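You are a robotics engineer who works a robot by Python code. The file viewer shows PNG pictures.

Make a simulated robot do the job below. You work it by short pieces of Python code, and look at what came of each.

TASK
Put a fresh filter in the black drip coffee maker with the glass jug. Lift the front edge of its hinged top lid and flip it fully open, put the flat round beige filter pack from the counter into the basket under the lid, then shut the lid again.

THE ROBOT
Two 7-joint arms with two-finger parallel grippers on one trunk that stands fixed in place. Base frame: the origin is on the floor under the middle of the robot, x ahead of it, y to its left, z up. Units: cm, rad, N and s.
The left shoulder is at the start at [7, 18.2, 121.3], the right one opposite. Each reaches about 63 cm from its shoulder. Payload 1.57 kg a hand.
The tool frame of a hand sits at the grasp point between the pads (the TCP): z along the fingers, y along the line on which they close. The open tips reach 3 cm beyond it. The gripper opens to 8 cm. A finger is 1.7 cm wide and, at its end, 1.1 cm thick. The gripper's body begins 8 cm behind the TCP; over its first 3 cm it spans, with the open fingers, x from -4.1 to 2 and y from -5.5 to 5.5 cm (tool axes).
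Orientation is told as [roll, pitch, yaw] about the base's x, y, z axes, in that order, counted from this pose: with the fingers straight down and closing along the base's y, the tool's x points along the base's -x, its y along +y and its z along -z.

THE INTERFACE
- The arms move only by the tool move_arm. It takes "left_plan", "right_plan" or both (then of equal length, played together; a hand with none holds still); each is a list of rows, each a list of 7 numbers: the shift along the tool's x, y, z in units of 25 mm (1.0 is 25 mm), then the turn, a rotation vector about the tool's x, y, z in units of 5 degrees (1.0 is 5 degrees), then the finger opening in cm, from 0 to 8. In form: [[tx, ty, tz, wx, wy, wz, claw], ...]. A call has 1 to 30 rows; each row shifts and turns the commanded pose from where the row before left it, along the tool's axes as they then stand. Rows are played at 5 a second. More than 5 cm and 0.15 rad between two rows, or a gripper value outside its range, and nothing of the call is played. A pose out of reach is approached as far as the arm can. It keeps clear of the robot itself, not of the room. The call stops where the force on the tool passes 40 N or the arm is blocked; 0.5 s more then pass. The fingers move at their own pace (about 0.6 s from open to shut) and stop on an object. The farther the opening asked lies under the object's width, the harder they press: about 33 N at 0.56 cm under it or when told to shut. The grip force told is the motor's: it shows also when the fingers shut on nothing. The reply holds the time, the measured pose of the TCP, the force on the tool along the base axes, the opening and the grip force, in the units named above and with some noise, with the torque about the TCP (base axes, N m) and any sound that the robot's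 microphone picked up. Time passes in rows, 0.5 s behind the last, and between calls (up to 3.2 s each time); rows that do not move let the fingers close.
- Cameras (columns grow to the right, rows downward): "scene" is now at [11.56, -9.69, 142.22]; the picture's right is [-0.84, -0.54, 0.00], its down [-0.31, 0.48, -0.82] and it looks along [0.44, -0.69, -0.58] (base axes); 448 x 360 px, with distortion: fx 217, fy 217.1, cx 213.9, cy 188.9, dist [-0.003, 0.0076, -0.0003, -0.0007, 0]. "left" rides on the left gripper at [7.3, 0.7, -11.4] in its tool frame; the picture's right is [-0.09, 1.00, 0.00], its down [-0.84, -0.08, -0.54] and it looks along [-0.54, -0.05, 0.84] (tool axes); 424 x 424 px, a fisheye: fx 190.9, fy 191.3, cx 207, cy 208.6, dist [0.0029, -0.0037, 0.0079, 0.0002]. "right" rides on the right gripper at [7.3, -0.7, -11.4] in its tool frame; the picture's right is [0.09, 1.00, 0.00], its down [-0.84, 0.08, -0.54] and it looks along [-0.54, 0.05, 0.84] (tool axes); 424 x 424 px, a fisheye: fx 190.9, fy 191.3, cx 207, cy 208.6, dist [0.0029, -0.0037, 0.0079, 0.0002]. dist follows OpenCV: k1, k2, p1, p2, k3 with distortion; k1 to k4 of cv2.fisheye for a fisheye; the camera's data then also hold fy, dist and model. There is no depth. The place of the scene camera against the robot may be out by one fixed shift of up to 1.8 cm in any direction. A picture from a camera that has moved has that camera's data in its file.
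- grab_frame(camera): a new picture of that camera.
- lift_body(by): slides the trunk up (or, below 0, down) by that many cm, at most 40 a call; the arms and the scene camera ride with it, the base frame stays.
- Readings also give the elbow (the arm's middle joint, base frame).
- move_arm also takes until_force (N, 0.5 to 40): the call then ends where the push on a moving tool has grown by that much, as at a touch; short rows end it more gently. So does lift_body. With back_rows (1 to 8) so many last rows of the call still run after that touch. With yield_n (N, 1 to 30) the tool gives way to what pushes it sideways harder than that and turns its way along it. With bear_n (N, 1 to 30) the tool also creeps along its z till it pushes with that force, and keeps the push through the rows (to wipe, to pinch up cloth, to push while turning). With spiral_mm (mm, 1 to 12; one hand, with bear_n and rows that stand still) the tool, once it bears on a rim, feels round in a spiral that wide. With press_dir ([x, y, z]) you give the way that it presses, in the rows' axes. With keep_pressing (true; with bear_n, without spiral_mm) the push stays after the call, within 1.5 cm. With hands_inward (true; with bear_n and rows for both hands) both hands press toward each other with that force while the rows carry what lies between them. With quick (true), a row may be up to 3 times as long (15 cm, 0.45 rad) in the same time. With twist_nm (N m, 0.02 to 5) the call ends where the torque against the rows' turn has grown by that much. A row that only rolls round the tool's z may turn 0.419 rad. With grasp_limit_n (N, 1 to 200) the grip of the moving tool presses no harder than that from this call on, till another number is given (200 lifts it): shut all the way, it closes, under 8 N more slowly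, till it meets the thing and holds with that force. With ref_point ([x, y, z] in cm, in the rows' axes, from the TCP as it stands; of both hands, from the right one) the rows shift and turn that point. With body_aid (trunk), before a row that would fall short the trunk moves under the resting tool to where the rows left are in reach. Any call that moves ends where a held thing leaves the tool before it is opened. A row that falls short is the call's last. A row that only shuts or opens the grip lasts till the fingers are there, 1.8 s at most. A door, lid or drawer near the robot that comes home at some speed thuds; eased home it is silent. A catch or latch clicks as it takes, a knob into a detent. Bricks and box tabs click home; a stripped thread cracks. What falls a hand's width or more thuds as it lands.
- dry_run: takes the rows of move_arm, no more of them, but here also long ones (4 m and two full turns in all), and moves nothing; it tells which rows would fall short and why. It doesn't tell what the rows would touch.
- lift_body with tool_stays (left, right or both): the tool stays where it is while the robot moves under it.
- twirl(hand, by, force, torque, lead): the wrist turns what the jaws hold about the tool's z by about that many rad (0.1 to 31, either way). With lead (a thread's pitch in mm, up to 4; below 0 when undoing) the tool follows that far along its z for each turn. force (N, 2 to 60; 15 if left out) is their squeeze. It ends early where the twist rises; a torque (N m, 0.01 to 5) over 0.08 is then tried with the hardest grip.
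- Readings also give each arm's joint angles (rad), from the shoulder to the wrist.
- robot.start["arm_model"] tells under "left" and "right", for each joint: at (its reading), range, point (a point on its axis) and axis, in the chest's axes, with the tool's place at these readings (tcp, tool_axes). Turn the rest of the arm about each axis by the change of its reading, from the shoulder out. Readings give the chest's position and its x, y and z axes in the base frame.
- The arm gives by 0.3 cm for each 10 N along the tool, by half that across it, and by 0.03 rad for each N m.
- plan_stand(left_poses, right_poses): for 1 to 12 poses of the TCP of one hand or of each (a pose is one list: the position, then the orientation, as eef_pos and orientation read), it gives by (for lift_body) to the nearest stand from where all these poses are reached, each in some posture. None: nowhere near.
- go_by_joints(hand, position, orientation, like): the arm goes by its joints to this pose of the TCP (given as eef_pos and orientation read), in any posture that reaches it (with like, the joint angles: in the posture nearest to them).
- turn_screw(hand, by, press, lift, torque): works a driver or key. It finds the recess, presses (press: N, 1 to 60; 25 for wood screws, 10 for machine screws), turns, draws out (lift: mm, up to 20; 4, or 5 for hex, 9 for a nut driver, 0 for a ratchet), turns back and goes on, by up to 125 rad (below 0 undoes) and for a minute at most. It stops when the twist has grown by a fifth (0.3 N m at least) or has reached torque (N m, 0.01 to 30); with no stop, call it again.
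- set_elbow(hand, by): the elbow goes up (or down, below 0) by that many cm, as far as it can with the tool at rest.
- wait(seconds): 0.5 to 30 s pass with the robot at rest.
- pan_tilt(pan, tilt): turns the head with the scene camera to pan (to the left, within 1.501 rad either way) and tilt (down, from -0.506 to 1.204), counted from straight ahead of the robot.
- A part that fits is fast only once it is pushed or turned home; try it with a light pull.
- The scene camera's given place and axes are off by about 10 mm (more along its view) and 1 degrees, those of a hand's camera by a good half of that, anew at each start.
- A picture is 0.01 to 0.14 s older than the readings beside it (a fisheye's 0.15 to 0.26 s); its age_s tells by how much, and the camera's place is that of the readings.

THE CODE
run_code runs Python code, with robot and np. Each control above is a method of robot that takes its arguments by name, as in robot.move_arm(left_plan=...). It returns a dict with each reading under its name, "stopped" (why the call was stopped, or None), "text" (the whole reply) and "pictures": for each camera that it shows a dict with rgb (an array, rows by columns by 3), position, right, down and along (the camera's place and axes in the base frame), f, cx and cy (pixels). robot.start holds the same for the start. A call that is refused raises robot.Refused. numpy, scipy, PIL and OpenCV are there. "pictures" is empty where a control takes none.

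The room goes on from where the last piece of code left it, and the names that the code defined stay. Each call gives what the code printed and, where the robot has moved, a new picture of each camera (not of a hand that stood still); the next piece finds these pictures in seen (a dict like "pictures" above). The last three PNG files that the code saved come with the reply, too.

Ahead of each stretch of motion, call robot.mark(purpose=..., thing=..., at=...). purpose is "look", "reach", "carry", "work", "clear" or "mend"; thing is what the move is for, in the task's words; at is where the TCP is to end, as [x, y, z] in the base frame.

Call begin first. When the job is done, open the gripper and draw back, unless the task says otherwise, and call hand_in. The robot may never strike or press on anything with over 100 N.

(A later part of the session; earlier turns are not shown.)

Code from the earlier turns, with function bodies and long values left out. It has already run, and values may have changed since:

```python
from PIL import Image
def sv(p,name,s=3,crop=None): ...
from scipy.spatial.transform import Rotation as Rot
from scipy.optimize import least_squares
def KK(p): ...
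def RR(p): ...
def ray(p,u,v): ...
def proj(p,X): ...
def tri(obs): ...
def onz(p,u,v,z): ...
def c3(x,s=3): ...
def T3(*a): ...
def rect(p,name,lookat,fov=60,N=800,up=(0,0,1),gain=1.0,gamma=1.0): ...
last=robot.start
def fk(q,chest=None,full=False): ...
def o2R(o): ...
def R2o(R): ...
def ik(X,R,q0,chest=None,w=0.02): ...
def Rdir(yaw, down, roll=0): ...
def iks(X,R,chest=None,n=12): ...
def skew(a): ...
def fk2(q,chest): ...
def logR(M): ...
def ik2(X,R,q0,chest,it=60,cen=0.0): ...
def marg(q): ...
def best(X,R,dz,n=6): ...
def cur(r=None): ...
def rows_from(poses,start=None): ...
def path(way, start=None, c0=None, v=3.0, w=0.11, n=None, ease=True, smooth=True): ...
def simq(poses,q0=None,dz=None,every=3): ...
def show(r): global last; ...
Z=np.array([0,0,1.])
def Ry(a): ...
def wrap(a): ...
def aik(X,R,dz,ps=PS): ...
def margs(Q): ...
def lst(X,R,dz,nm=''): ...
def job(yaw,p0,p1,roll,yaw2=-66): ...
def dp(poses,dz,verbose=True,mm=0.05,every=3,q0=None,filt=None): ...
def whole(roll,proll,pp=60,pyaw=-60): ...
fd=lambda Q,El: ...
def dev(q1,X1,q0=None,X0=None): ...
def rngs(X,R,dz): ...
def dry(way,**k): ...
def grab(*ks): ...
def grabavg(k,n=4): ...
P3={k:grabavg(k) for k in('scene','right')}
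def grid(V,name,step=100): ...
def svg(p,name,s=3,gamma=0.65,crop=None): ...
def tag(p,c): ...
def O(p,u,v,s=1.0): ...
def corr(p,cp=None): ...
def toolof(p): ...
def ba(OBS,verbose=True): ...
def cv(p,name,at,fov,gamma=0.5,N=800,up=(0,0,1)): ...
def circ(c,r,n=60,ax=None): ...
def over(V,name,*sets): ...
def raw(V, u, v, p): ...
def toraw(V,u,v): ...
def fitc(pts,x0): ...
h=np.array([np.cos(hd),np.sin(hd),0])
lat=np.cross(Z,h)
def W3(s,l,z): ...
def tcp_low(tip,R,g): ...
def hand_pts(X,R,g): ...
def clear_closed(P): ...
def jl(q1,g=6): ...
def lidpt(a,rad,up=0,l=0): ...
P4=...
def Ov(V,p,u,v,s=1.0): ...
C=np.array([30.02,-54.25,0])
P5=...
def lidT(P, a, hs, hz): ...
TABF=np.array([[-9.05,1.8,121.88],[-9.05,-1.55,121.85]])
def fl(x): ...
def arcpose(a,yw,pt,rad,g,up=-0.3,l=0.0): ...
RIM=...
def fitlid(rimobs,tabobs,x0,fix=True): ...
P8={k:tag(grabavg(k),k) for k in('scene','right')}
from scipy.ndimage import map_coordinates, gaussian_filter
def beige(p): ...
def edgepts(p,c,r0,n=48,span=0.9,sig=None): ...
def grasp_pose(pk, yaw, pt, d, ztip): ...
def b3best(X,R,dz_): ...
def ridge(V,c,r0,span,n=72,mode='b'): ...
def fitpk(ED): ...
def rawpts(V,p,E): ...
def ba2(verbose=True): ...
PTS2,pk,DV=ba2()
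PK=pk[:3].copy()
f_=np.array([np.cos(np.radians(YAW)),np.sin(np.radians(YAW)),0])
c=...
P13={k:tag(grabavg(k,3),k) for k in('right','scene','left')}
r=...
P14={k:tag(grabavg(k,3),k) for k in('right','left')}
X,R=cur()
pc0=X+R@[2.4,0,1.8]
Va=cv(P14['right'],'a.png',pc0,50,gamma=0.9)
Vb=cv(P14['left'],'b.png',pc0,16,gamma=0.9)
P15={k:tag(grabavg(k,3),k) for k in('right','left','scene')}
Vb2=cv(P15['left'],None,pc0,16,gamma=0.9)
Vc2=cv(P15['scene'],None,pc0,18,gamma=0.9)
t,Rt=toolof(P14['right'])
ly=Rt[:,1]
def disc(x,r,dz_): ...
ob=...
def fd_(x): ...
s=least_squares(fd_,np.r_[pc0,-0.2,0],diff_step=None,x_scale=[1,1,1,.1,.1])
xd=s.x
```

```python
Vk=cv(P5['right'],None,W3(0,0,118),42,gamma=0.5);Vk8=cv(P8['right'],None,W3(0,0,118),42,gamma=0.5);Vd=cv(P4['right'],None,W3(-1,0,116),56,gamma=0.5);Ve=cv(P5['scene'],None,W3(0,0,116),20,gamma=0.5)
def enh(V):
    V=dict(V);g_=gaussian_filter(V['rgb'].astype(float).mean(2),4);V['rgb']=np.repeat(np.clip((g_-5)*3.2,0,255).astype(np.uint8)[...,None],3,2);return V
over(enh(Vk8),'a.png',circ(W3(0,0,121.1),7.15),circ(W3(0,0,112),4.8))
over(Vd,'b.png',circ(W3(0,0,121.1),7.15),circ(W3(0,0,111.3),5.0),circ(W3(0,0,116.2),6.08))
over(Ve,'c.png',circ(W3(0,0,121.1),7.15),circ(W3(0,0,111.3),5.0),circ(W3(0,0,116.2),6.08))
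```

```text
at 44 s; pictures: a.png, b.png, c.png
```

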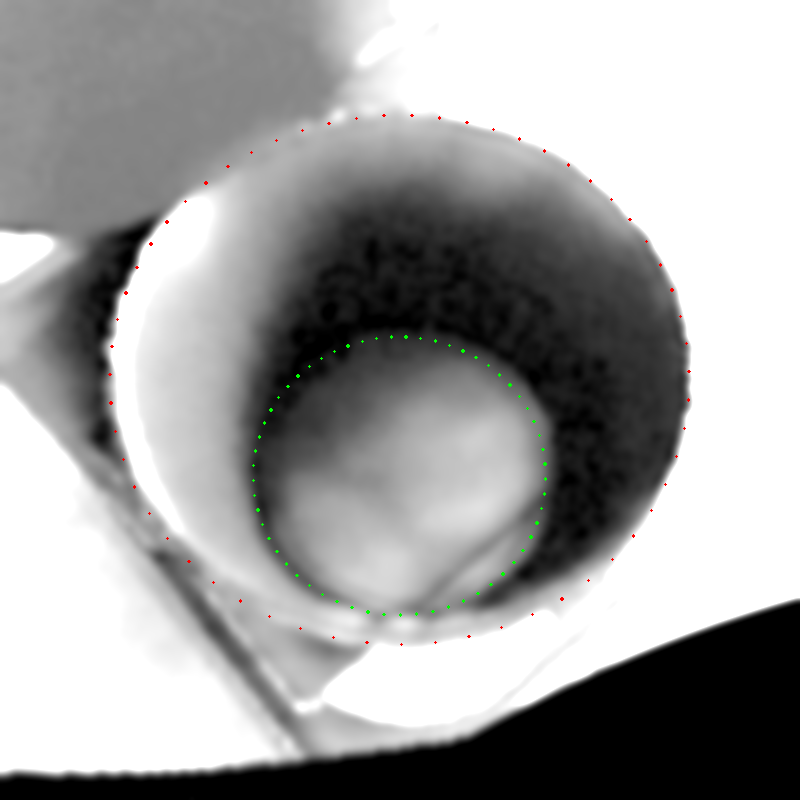

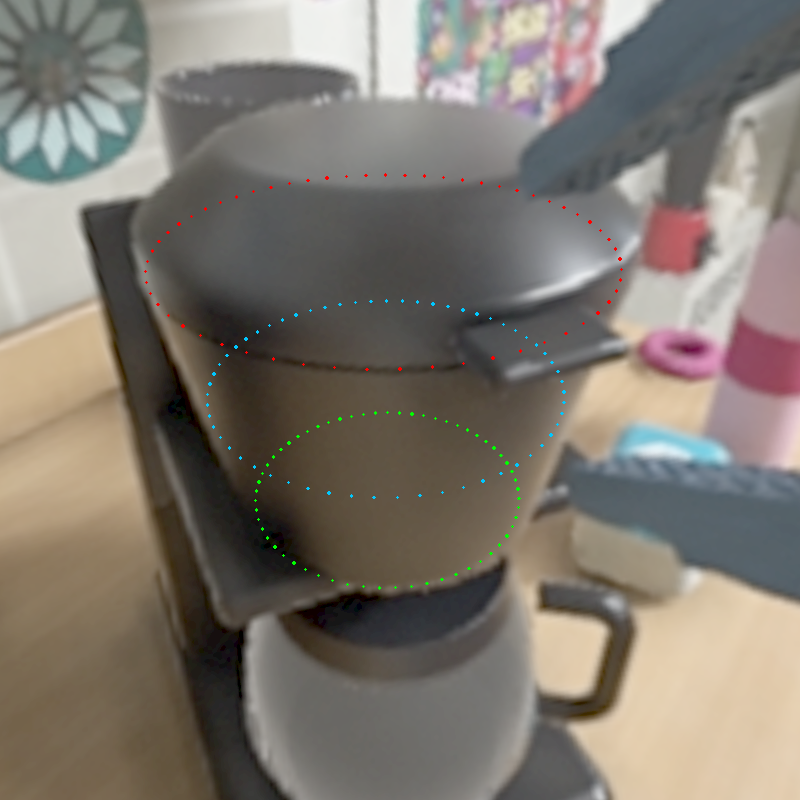

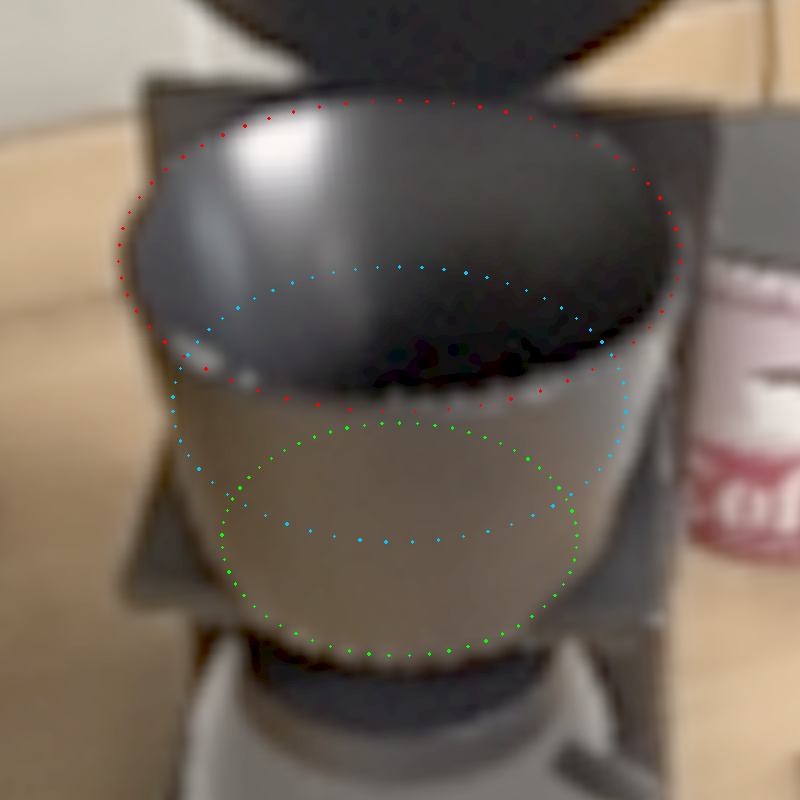

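```python
pin=np.array([2.21,-0.03,2.51])
def rwall(z): return 4.85+(z-112)*0.225
def fing(X,R,g):
    P=[[x_*(0.87+0.03*(3-z_)),sy*(g/2+t_),z_] for sy in(-1,1) for x_ in(-1,1) for z_,t_ in((3,1.1),(0.9,1.25),(0.4,1.6),(-1,1.7),(-3,2.0),(-5,2.2))]
    return X+np.array(P)@R.T
def inclear(X,R,g):
    P=fing(X,R,g);rr=np.hypot(*(P-C)[:,:2].T);ok=P[:,2]<121.6
    return round(float((rwall(P[ok,2])-rr[ok]).min()),2) if ok.any() else 9
def place(s_,z,yaw,pt):
    R=Rdir(yaw,pt,180);return W3(s_,0,z)-R@pin,R
for pt in(70,76):
  for z in(116,117,118):
    print(pt,z,[inclear(*place(s_,z,-62,pt),g) for s_ in(0,-0.4) for g in(6,8)],b3best(*place(0,z,-62,pt),9)[0])
X,R=cur()
Xh,Rh=place(-0.3,124.2,-62,68)
way=[(X+[-2.5,-3,13],Rdir(-42,68,180),6),([34.5,-43.5,127.2],Rdir(-54,65,180),6),(Xh,Rh,6)]
ps=path(way,v=2.3,w=0.08,c0=6.0)
Rrel=Rt.T@Rot.from_rotvec(xd[3]*ly).as_matrix()
def packpts(X,R): return X+R@pin+np.r_[circ([0,0,0],4.3,24),circ([0,0,-0.8],3,12)]@(R@Rrel).T
def outclear(P):
    rr=np.hypot(*(P-C)[:,:2].T);return round(float(np.hypot(np.where(P[:,2]>121.1,np.abs(rr-7.05),np.maximum(rr-7.2,0)),np.maximum(P[:,2]-121.1,0)).min()),1)
print(len(ps),[outclear(np.r_[packpts(a,b),hand_pts(a,b,6)]) for a,b,_ in ps]);print(robot.dry_run(right_plan=rows_from(ps))['text'],Xh)
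```

```text
70 116 [0.74, -0.09, 0.91, 0.05] 0.54
70 117 [0.97, 0.13, 1.14, 0.27] 0.52
70 118 [1.19, 0.36, 1.36, 0.5] 0.5
76 116 [0.64, -0.19, 0.82, -0.05] 0.36
76 117 [0.87, 0.04, 1.04, 0.18] 0.34
76 118 [1.09, 0.26, 1.27, 0.4] 0.32
20 [12.6, 12.4, 11.9, 11.3, 10.8, 10.4, 10.0, 9.0, 7.7, 6.2, 4.8, 3.9, 3.5, 2.9, 2.1, 1.7, 1.5, 2.0, 2.7, 3.3]
every row is in reach [ 30.47 -54.93 127.36]
at 44 s; pictures: scene
```

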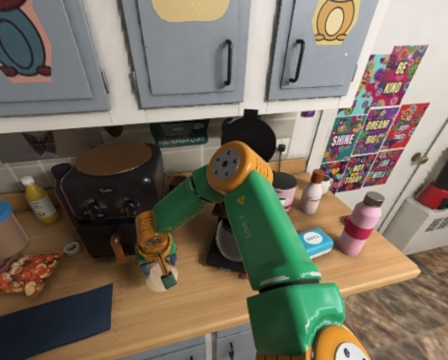

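```python
Xh,Rh=place(-0.3,124.4,-62,68)
way=[(X+[-2.5,-3,13.5],Rdir(-42,68,180),6),([34.3,-44.5,128.6],Rdir(-54,64,180),6),(Xh,Rh,6)]
ps=path(way,v=2.2,w=0.08,c0=6.0);rows=rows_from(ps);t=robot.dry_run(right_plan=rows)['text'];print(t,min(outclear(np.r_[packpts(a,b),hand_pts(a,b,6)]) for a,b,_ in ps))
if t.startswith('every'):
    robot.mark(purpose='carry',thing='flat round beige filter pack',at=place(-0.3,117.2,-62,74)[0].tolist())
    r=robot.move_arm(right_plan=rows);show(r)
    P16={k:tag(grabavg(k,3),k) for k in('right','scene')}
    X,R=cur()
    Va=cv(P16['right'],None,W3(0,0,122),75,gamma=0.6);Vb=cv(P16['scene'],None,W3(0,0,123),30,gamma=0.6)
    for V,n in((Va,'a.png'),(Vb,'b.png')): over(V,n,circ(W3(0,0,121.1),7.15),packpts(X,R)[:24],circ(W3(0,0,112),4.85))
```

```text
every row is in reach 2.5
None {'time_s': 49.0, 'right_eef_pos': [30.4, -55.0, 127.62], 'right_orientation': [0.006, -0.385, -1.085], 'right_contact_force': [0.0, 0.2, -0.2], 'right_torque': [-0.02, -0.01, -0.01], 'right_opening': 6.02, 'right_finger_force': 1.1, 'right_joint angles': [-0.093, 2.07, 0.129, 0.981, -1.374, 1.532, -2.557], 'right_elbow': [10.26, -37.45, 140.74], "right joints allow a turn about the tool's z of": [5.934, -0.349], 'chest position': [0.2, -0.14, 130.18]}
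> stops so far: 1
at 49 s; pictures: scene, right, a.png, b.png
```

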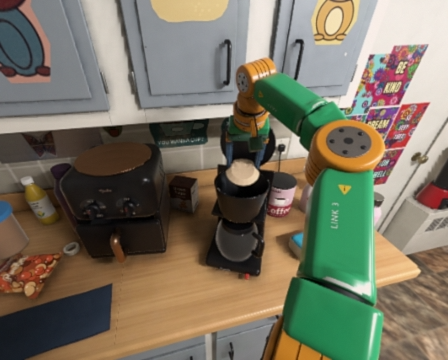

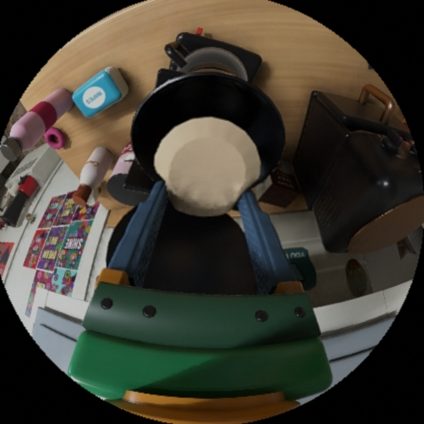

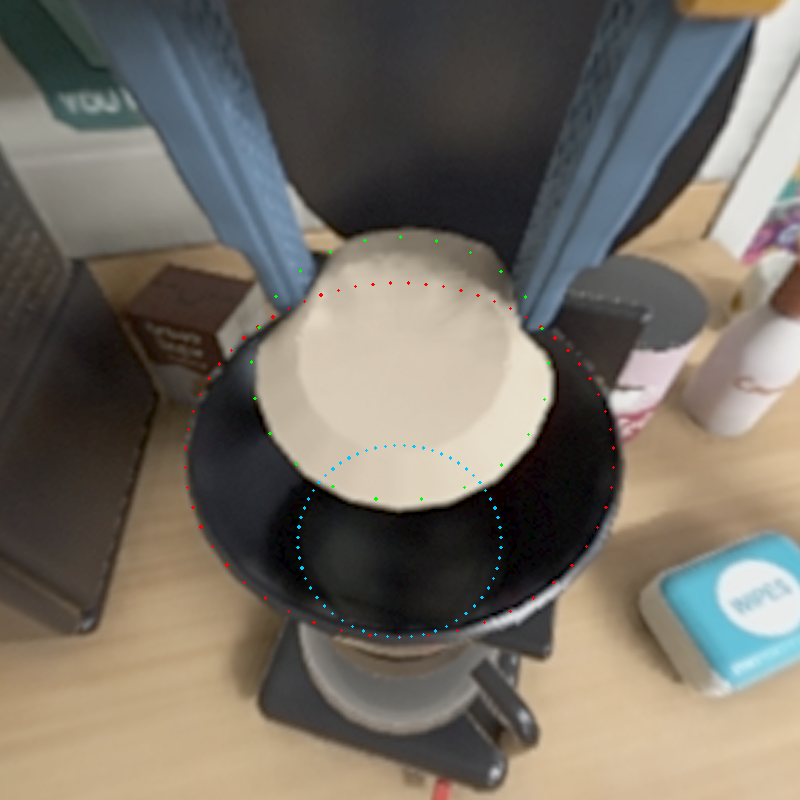

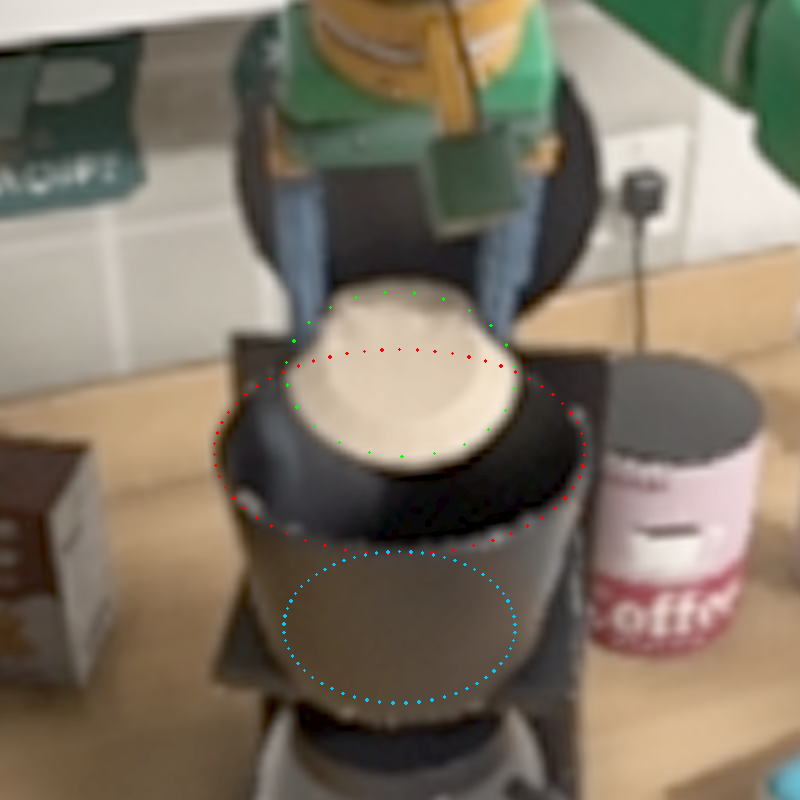

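```python
Xr,Rr_=place(-0.35,116.7,-62,76);Xr=Xr-0.17*lat
ps=path([(Xr,Rr_,6)],v=1.3,w=0.05,c0=6.0);rows=rows_from(ps);t=robot.dry_run(right_plan=rows)['text'];print(t,len(rows),inclear(Xr+0.17*lat,Rr_,8))
if t.startswith('every'):
    robot.mark(purpose='carry',thing='flat round beige filter pack',at=Xr.tolist())
    r=robot.move_arm(right_plan=rows);show(r)
    P17={k:tag(grabavg(k,2),k) for k in('right',)};Va=cv(P17['right'],'a.png',W3(0,0,118),75,gamma=0.6)
    if r['stopped'] is None and np.linalg.norm(r['right_contact_force'])<2.5:
        robot.mark(purpose='clear',thing='flat round beige filter pack',at=Xr.tolist())
        r=robot.move_arm(right_plan=[[0,0,0,0,0,0,8]],grasp_limit_n=200);show(r)
        P18={k:tag(grabavg(k,2),k) for k in('right',)};Vb=cv(P18['right'],None,W3(0,0,118),75,gamma=0.6);over(Vb,'b.png',circ(W3(0,-.17,121.1),7.15),circ(W3(0,-.17,112.8),4.3))
```

```text
every row is in reach 9 0.09
None {'time_s': 51.0, 'right_eef_pos': [30.4, -55.34, 119.53], 'right_orientation': [-0.005, -0.247, -1.083], 'right_contact_force': [-0.7, 0.5, 0.4], 'right_torque': [-0.01, -0.01, -0.01], 'right_opening': 6.02, 'right_finger_force': 0.6, 'right_joint angles': [-0.323, 1.958, 0.152, 0.909, -1.292, 1.435, -2.608], 'right_elbow': [11.63, -38.25, 137.78], "right joints allow a turn about the tool's z of": [5.76, -0.349], 'chest position': [0.2, -0.15, 130.18]}
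> stops so far: 1
None {'time_s': 51.6, 'right_eef_pos': [30.39, -55.3, 119.61], 'right_orientation': [-0.005, -0.245, -1.083], 'right_contact_force': [-0.6, 0.2, -0.1], 'right_mean force': [0.23, 0.07, -0.19], 'right_torque': [0.0, 0.05, 0.01], 'right_opening': 8.0, 'right_finger_force': 0.0, 'right_joint angles': [-0.325, 1.96, 0.154, 0.909, -1.29, 1.436, -2.606], 'right_elbow': [11.63, -38.25, 137.78], "right joints allow a turn about the tool's z of": [5.76, -0.349], 'chest position': [0.21, -0.12, 130.18]}
> stops so far: 1
at 52 s; pictures: scene, right, a.png, b.png
```

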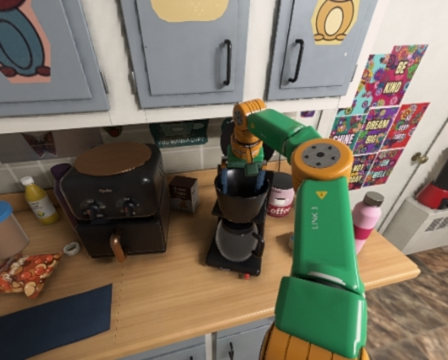

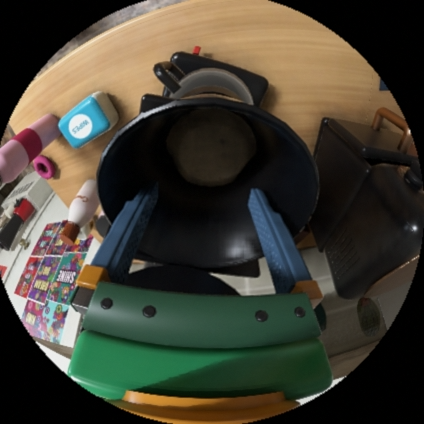

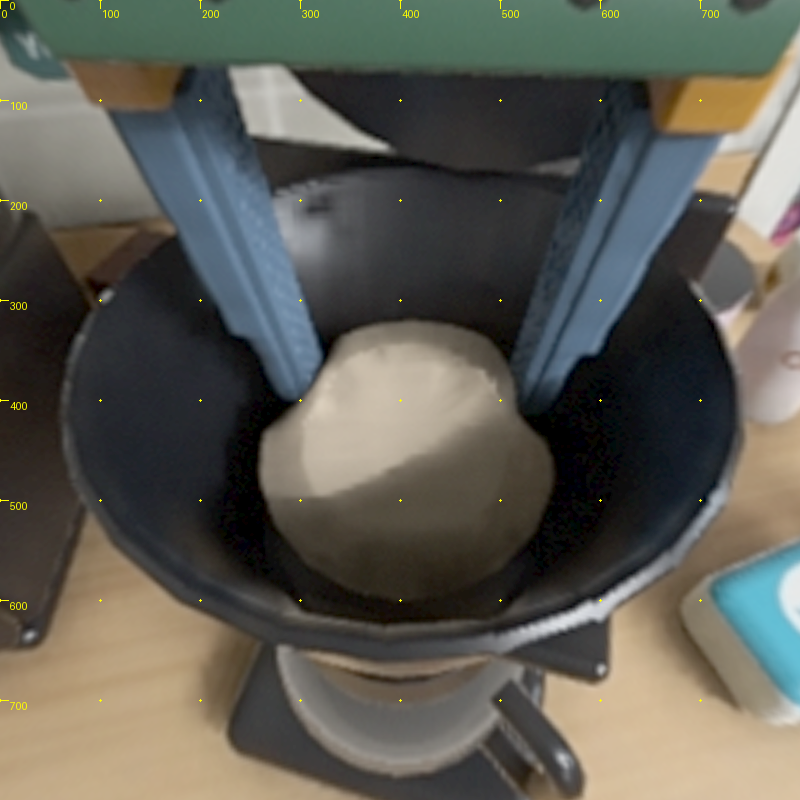

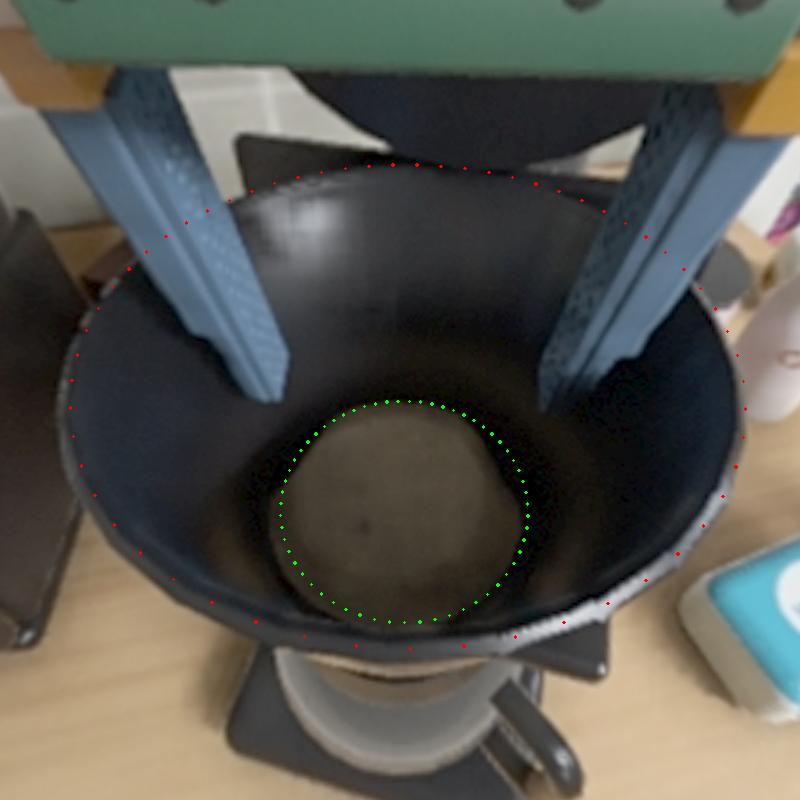

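```python
HS,HZ=7.45,121.85
def tolid(P,a):
    a=np.radians(a);d=P-C;s=d@h-HS;z=P[:,2]-HZ;l=d@lat
    return -s*np.cos(a)+z*np.sin(a),l+0.1,s*np.sin(a)+z*np.cos(a)   # radial, lateral, up (tab middle at 0)
def lidclear(P,a):
    r_,l,u=tolid(P,a);rr=np.hypot(r_-7.45,l);Rz=np.interp(u,[0.45,2.5],[7.35,4.7])
    d1=np.hypot(np.maximum(rr-Rz,0)*np.where(u>0.45,0.62,1),np.maximum(np.maximum(-0.68-u,u-2.5),0))
    d2=np.linalg.norm(np.maximum(np.abs(np.c_[r_-15.5,l,u])-[0.85,1.75,0.3],0),axis=1)
    return round(float(min(d1.min(),d2.min())),2)
def dense(X,R,g):
    P=[[x_,sy*(g/2+t_),z_] for sy in(-1,1) for x_ in(-0.87,0,0.87) for z_ in np.arange(3,-7,-0.25) for t_ in(0,1.1 if z_>0.6 else 1.8)]
    P+=[[x_,y_,z_] for x_ in(-4.1,-1,2) for y_ in np.linspace(-5.5,5.5,7) for z_ in(-8,-11)]+[[7.8+a,-0.7+b,-11] for a in(-1.8,1.8) for b in(-1.8,1.8)]
    return X+np.array(P)@R.T
def up_pose(a,yw,pt,g,rad=15.35,extra=0.0,l=-0.15):
    be=np.radians(a-pt);dl=max(0,(16.35-rad)*np.tan(be));R=Rdir(yw,pt,-90)
    tip=lidpt(a,rad,0.3+dl+extra,l);return tip-3*R[:,2]-g/2*R[:,1],R,g
cage=up_pose(85.8,-70,41,5.2,extra=0.65,l=-0.25)
X,R=cur()
way=[(X+[-0.4,1.2,7.5],Rdir(-62,68,-178),6.0),(W3(-1.2,0,136.5),Rdir(-66,52,-130),5.2),(cage[0]-2.6*h+1.6*Z,cage[1],5.2),cage]
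ps=path(way,v=2.2,w=0.13,c0=8);print(len(ps),cage[0])
print([lidclear(dense(*p),85.8) for p in ps]);print([inclear(*p) for p in ps[:5]],[outclear(dense(*p)) for p in ps[4:]])
print(robot.dry_run(right_plan=rows_from(ps))['text'])
```

```text
21 [ 31.12 -58.41 137.31]
[2.52, 2.97, 3.55, 4.15, 4.46, 4.68, 4.27, 3.88, 3.53, 3.2, 2.9, 2.62, 2.43, 2.31, 1.84, 1.51, 1.4, 1.01, 0.59, 0.36, 0.46]
[0.39, 1.11, 2.34, 9, 9] [4.6, 5.8, 7.0, 8.1, 9.2, 10.2, 11.0, 11.7, 12.2, 12.7, 13.3, 13.8, 14.0, 14.1, 13.7, 12.4, 11.8]
every row is in reach
at 52 s; pictures: scene
```

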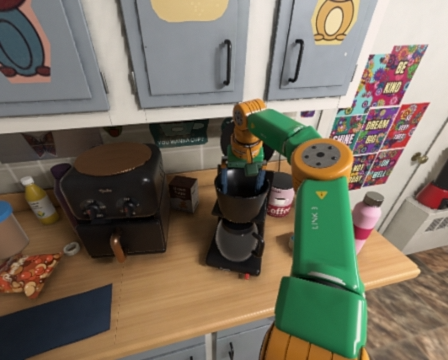

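```python
pre=(cage[0]-1.7*h+1.9*Z,cage[1],5.2)
way=[(X+[-0.4,1.2,7.5],Rdir(-62,68,-178),6.0),(W3(-1.2,0,136.0),Rdir(-66,52,-130),5.2),pre]
ps=path(way,v=2.2,w=0.13,c0=8);rows=rows_from(ps);t=robot.dry_run(right_plan=rows)['text'];print(t,min(lidclear(dense(*p),85.8) for p in ps))
if t.startswith('every'):
    robot.mark(purpose='reach',thing='hinged top lid of the coffee maker',at=cage[0].tolist())
    r=robot.move_arm(right_plan=rows);show(r)
    P19={k:tag(grabavg(k,3),k) for k in('right','scene')}
    Va=cv(P19['right'],None,W3(6,0,135),50,gamma=0.6);over(Va,'a.png',np.array([PTS2['oL'],PTS2['oR']]),np.r_[lidT(RIM[::10],85.8,HS,HZ),lidT(TABF,85.8,HS,HZ)])
    Vk=cv(P19['right'],None,W3(0,0,116),40,gamma=0.55);over(Vk,'b.png',circ(W3(0,-.1,121.1),7.15),circ(W3(0,-.1,112.8),4.3))
```

```text
every row is in reach 0.76
None {'time_s': 55.8, 'right_eef_pos': [30.52, -56.79, 139.22], 'right_orientation': [0.854, 0.003, -2.79], 'right_contact_force': [0.1, 0.1, -0.6], 'right_torque': [0.01, 0.01, -0.02], 'right_opening': 5.22, 'right_finger_force': 0.0, 'right_joint angles': [0.106, 2.25, 0.072, 1.189, -1.641, 1.41, -0.703], 'right_elbow': [7.79, -34.77, 144.33], "right joints allow a turn about the tool's z of": [3.665, -2.269], 'chest position': [0.25, -0.27, 130.25]}
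> stops so far: 1
at 56 s; pictures: scene, right, a.png, b.png
```

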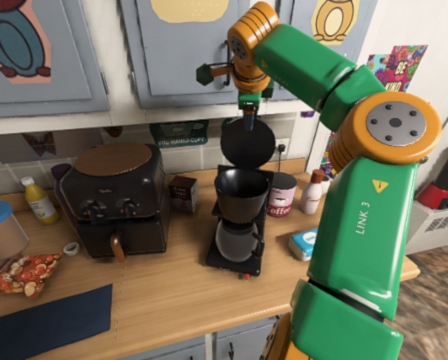

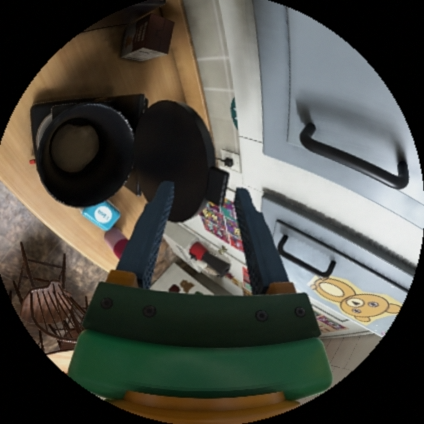

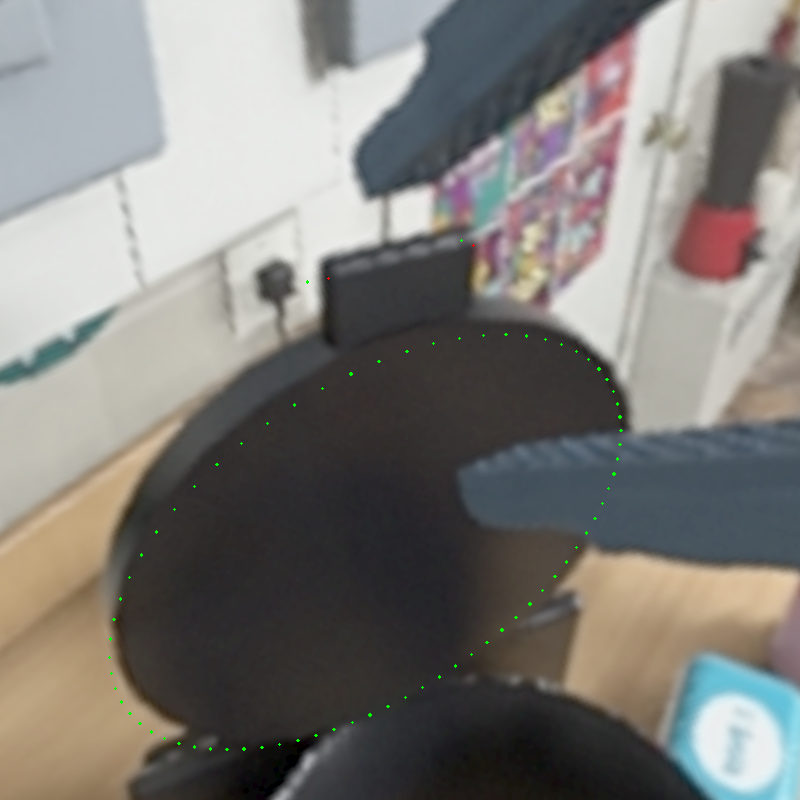

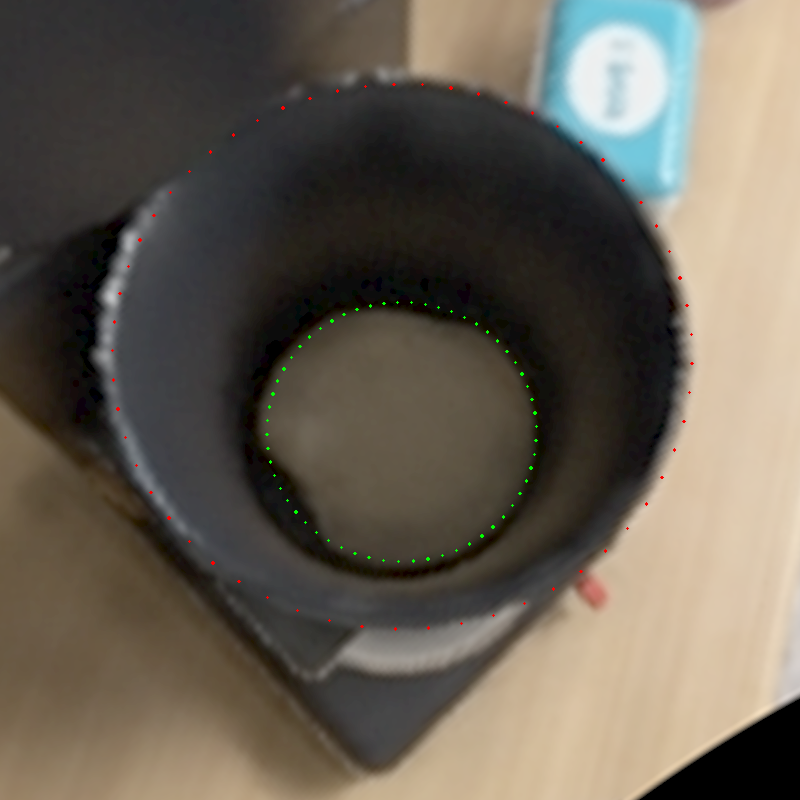

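```python
HZ=121.9;HS=7.5
cage=up_pose(85.8,-70,41,5.2,extra=0.7,l=-0.2)
X,R=cur();ps=[(X+(cage[0]-X)*s_+0.25*np.sin(np.pi*s_)*(h+Z),cage[1],5.2) for s_ in(0.25,0.6,0.9)]
for a in(86,84.5,82,78.5,74,69,64,59,54,50,47,45):
    pt=np.interp(a,[45,86],[32,41]);be=np.radians(a-pt);g_=(2.0+np.tan(be))/np.cos(be)+np.interp(a,[78,86],[0,0.7])
    ps.append(up_pose(a,np.interp(a,[0,86],[-81,-70]),pt,g_,extra=np.interp(a,[80,86],[0,0.55]),l=-0.15))
print([round(p[2],1) for p in ps]);print([lidclear(dense(*p),85.8) for p in ps[:6]])
rows=rows_from(ps);t=robot.dry_run(right_plan=rows)['text'];print(t)
if t.startswith('every'):
    robot.mark(purpose='work',thing='hinged top lid of the coffee maker',at=ps[-1][0].tolist())
    r=robot.move_arm(right_plan=rows);show(r);print(ps[-1][0])
    P20={k:tag(grabavg(k,3),k) for k in('right',)}
    Va=cv(P20['right'],None,lidpt(45,14),45,gamma=0.5);over(Va,'a.png',np.r_[lidT(RIM[::6],45,HS,HZ),lidT(TABF,45,HS,HZ)],np.r_[lidT(RIM[::6],41,HS,HZ),lidT(TABF,41,HS,HZ)])
```

```text
[5.2, 5.2, 5.2, np.float64(4.9), np.float64(4.7), np.float64(4.2), np.float64(3.7), np.float64(3.3), np.float64(3.1), np.float64(2.9), np.float64(2.7), np.float64(2.5), np.float64(2.4), np.float64(2.3), np.float64(2.3)]
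[0.89, 0.91, 0.63, 0.43, 0.09, 0.0]
every row is in reach
None {'time_s': 59.4, 'right_eef_pos': [28.03, -48.43, 133.87], 'right_orientation': [1.009, 0.0, -2.885], 'right_contact_force': [0.6, -0.1, 0.1], 'right_torque': [0.02, 0.0, 0.02], 'right_opening': 2.25, 'right_finger_force': 0.0, 'right_joint angles': [0.417, 2.248, -0.129, 2.063, -1.873, 1.609, 0.023], 'right_elbow': [3.54, -35.45, 143.4], "right joints allow a turn about the tool's z of": [3.142, -2.967], 'chest position': [0.25, -0.22, 130.2]}
> stops so far: 1
[ 28.11 -48.44 133.75]
at 59 s; pictures: scene, right, a.png
```

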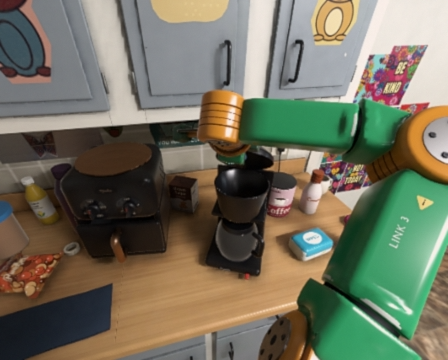

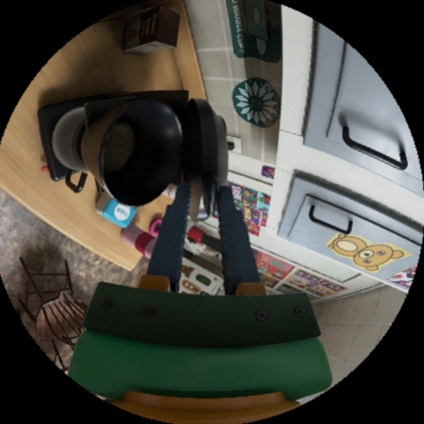

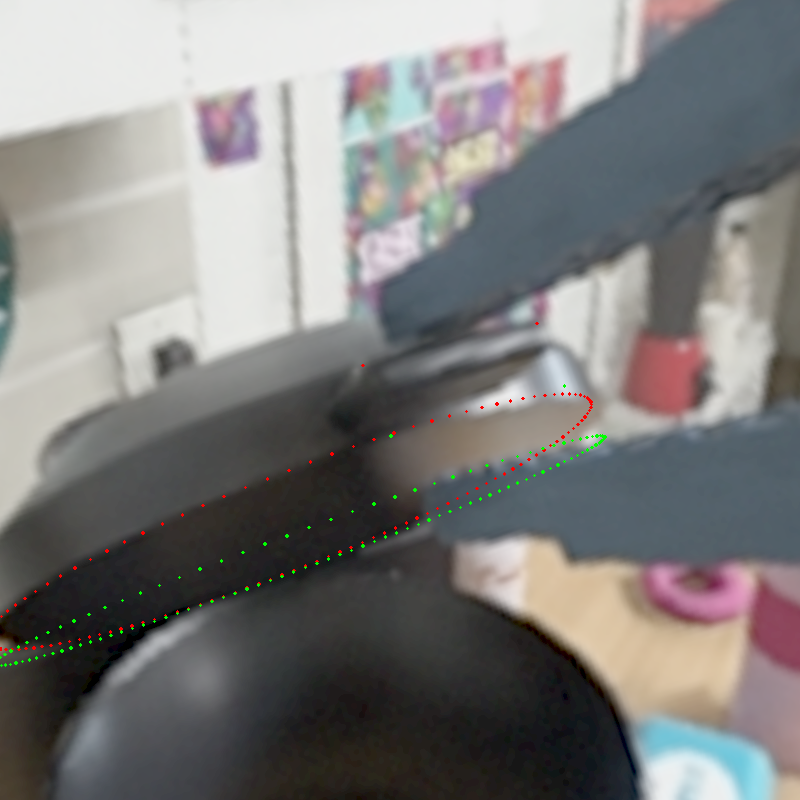

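```python
def dn(a):
    g_=float(np.interp(a,[0,15,30,45],[1.5,1.5,1.85,2.25]))
    return up_pose(a,np.interp(a,[0,86],[-81,-70]),np.interp(a,[0,15,45],[32,30,32]),g_,rad=np.interp(a,[0,45],[15.45,15.35]),l=np.interp(a,[0,45],[0.05,-0.15]))
A=(43,39.5,35,30,25,20,15.5,11.5,8.5,6,4.5)
ps=[dn(a) for a in A];ps2=[dn(a) for a in(3.5,2.7,2,1.4,0.8,0.3,-0.2,-0.7,-1.2,-1.7,-2.2,-2.7)]
print([lidclear(dense(*p)[:len(dense(*p))//2-13],a) for p,a in zip(ps,A)])
t=robot.dry_run(right_plan=rows_from(ps+ps2))['text'];print(t)
if t.startswith('every'):
    robot.mark(purpose='work',thing='hinged top lid of the coffee maker',at=dn(0)[0].tolist())
    r=robot.move_arm(right_plan=rows_from(ps));show(r)
    if r['stopped'] is None:
        r=robot.move_arm(right_plan=rows_from(ps2,start=ps[-1][:2]),until_force=4);show(r)
    X,R=cur();tip=X+3*R[:,2]+last['right_opening']/2*R[:,1];print('upper tip',(tip-C)@h,(tip-C)@lat,tip[2])
    P21={k:tag(grabavg(k,3),k) for k in('right',)}
    Va=cv(P21['right'],None,[28,-48,121.5],60,gamma=0.5);over(Va,'a.png',circ(W3(0,0,121.15),7.3),np.array([PTS2[k] for k in('tFL','tFR','tBL','tBR','shL')]))
```

```text
[0.01, 0.0, 0.0, 0.0, 0.0, 0.0, 0.0, 0.0, 0.0, 0.0, 0.0]
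every row is in reach
None {'time_s': 61.9, 'right_eef_pos': [26.94, -43.9, 124.07], 'right_orientation': [1.028, -0.001, -2.972], 'right_contact_force': [-0.2, -0.6, -0.1], 'right_torque': [0.02, 0.03, -0.03], 'right_opening': 1.55, 'right_finger_force': 0.0, 'right_joint angles': [0.079, 2.208, -0.122, 2.421, -1.991, 1.705, 0.67], 'right_elbow': [8.59, -35.78, 143.39], "right joints allow a turn about the tool's z of": [2.443, -3.665], 'chest position': [0.23, -0.11, 130.44]}
> stops so far: 1
stopped in row 9 (right hand): the force on the tool changed by as much as was asked; the commanded pose now lies on the row's line, as far along as the tool got {'time_s': 64.3, 'right_eef_pos': [27.25, -43.95, 122.98], 'right_orientation': [1.019, -0.007, -2.98], 'right_contact_force': [-0.6, -0.2, -0.4], 'right_torque': [-0.01, -0.04, -0.01], 'right_opening': 1.54, 'right_finger_force': 0.0, 'right_joint angles': [0.026, 2.19, -0.117, 2.416, -2.011, 1.705, 0.703], 'right_elbow': [8.63, -36.09, 143.12], "right joints allow a turn about the tool's z of": [2.443, -3.84], 'chest position': [0.23, -0.1, 130.43]}
> stops so far: 1
> stopped in row 9 (right hand): the force on the tool changed by as much as was asked; the commanded pose now lies on the row's line, as far along as the tool got
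upper tip -7.726006736333249 0.22737243562573406 122.06308892955815
at 64 s; pictures: scene, right, a.png
```

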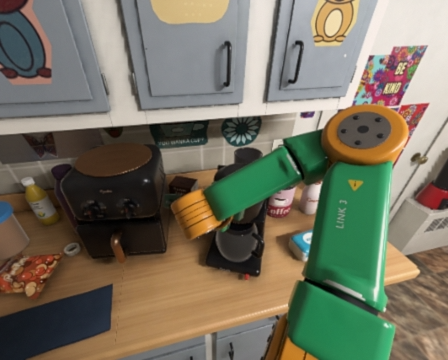

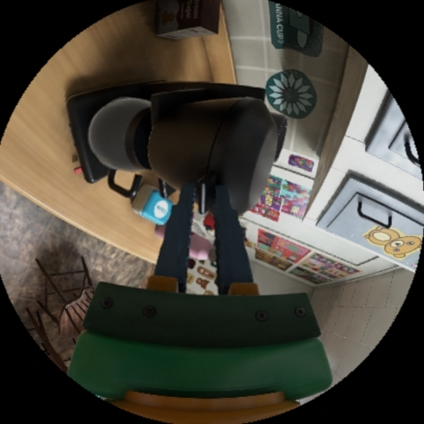

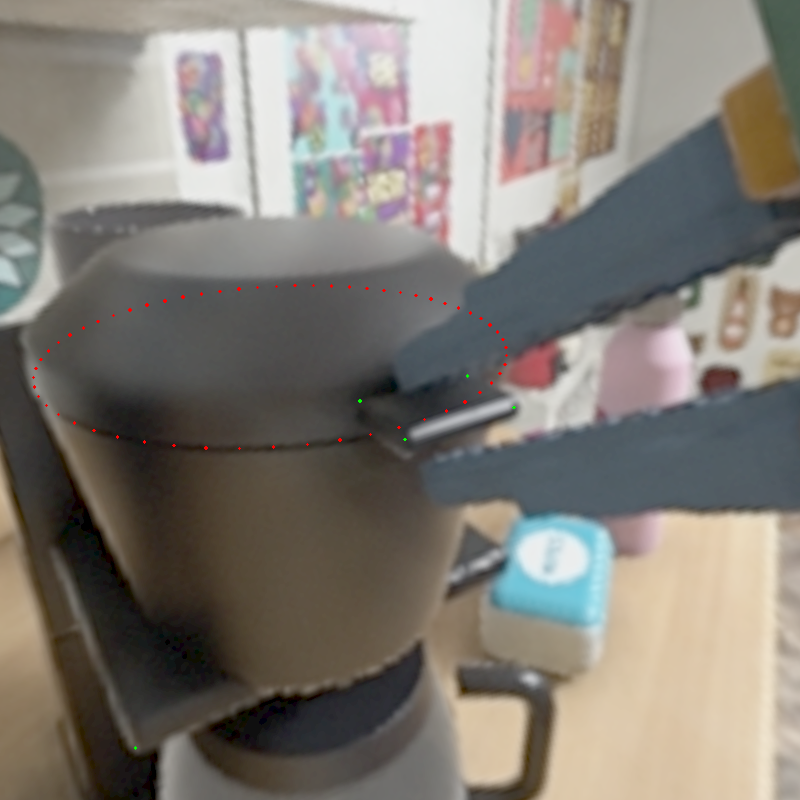

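```python
X,R=cur()
way=[(X-1.3*h+0.9*lat+0.15*Z,Rdir(-80,35,-90),3.6),(X-3.2*h+3.6*lat+2.2*Z,Rdir(-72,43,-90),6.5),([34,-36,130],Rdir(-58,52,-90),8)]
ps=path(way,v=1.3,w=0.07,c0=1.55);print(len(ps),[lidclear(dense(*p),0) for p in ps])
rows=rows_from(ps);t=robot.dry_run(right_plan=rows)['text'];print(t)
if t.startswith('every') and min(lidclear(dense(*p),0) for p in ps[1:])>0.15:
    robot.mark(purpose='clear',thing='hinged top lid of the coffee maker',at=[34,-36,130])
    r=robot.move_arm(right_plan=rows);show(r)
    P22={k:tag(grabavg(k,3),k) for k in('right','scene')}
    Va=cv(P22['right'],None,[30,-54,116],55,gamma=0.55);over(Va,'a.png',circ(W3(0,0,121.15),7.3),np.array([PTS2[k] for k in('tFL','tFR','tBL','tBR','shL','sw')]))
    Image.fromarray(np.concatenate([P3['scene']['rgb'],P22['scene']['rgb']],1)).resize((1792,720),Image.BICUBIC).save('b.png')
```

```text
12 [0.07, 0.58, 1.23, 2.23, 3.35, 4.08, 4.84, 5.67, 6.54, 7.46, 8.17, 8.5]
every row is in reach
None {'time_s': 67.9, 'right_eef_pos': [33.84, -36.01, 130.02], 'right_orientation': [0.661, 0.009, -2.591], 'right_contact_force': [0.1, 1.0, 0.4], 'right_torque': [0.01, 0.02, 0.05], 'right_opening': 8.0, 'right_finger_force': 0.1, 'right_joint angles': [0.021, 2.267, 0.37, 2.007, -1.45, 1.567, 0.016], 'right_elbow': [8.61, -34.34, 145.15], "right joints allow a turn about the tool's z of": [2.967, -2.967], 'chest position': [0.24, -0.08, 130.44]}
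> stops so far: 1
at 68 s; pictures: scene, right, a.png, b.png
```

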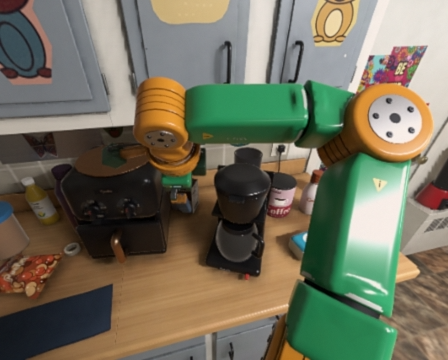

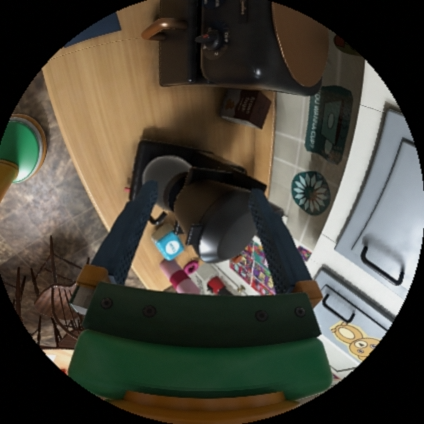

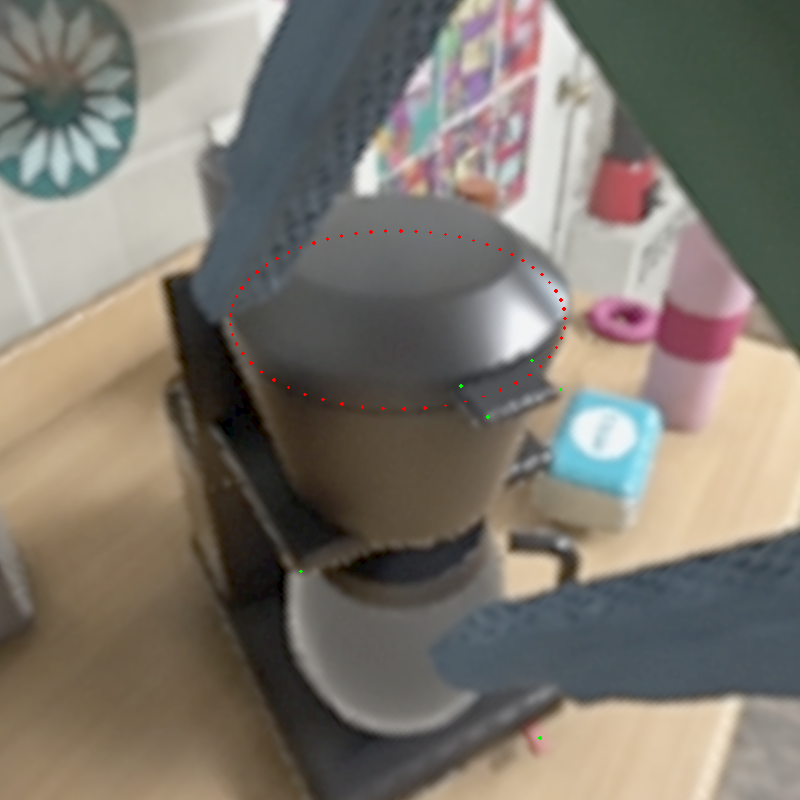

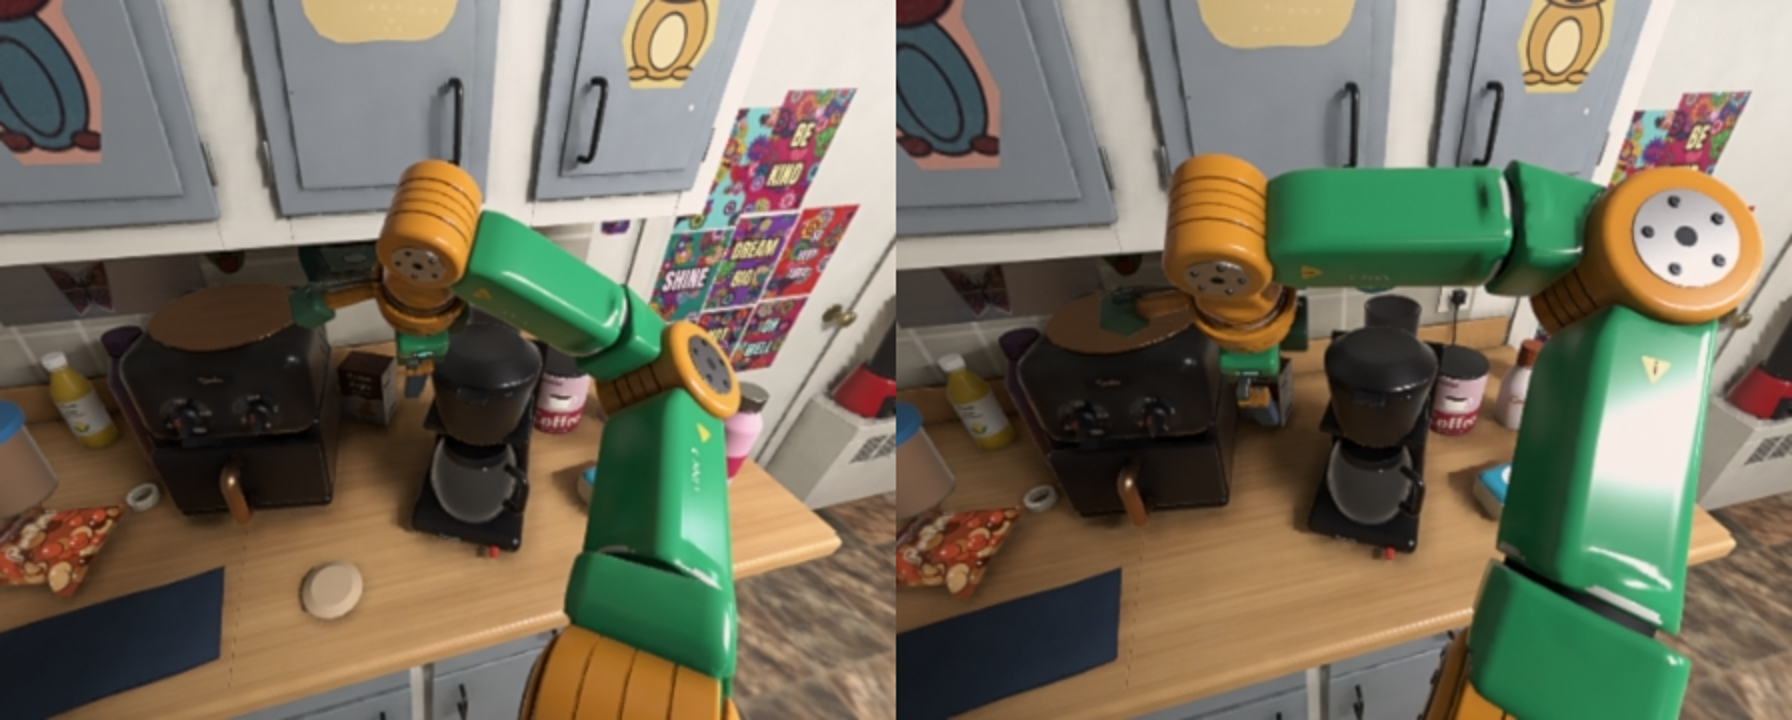

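Request:
hand_in()

```text
Handed in.
```

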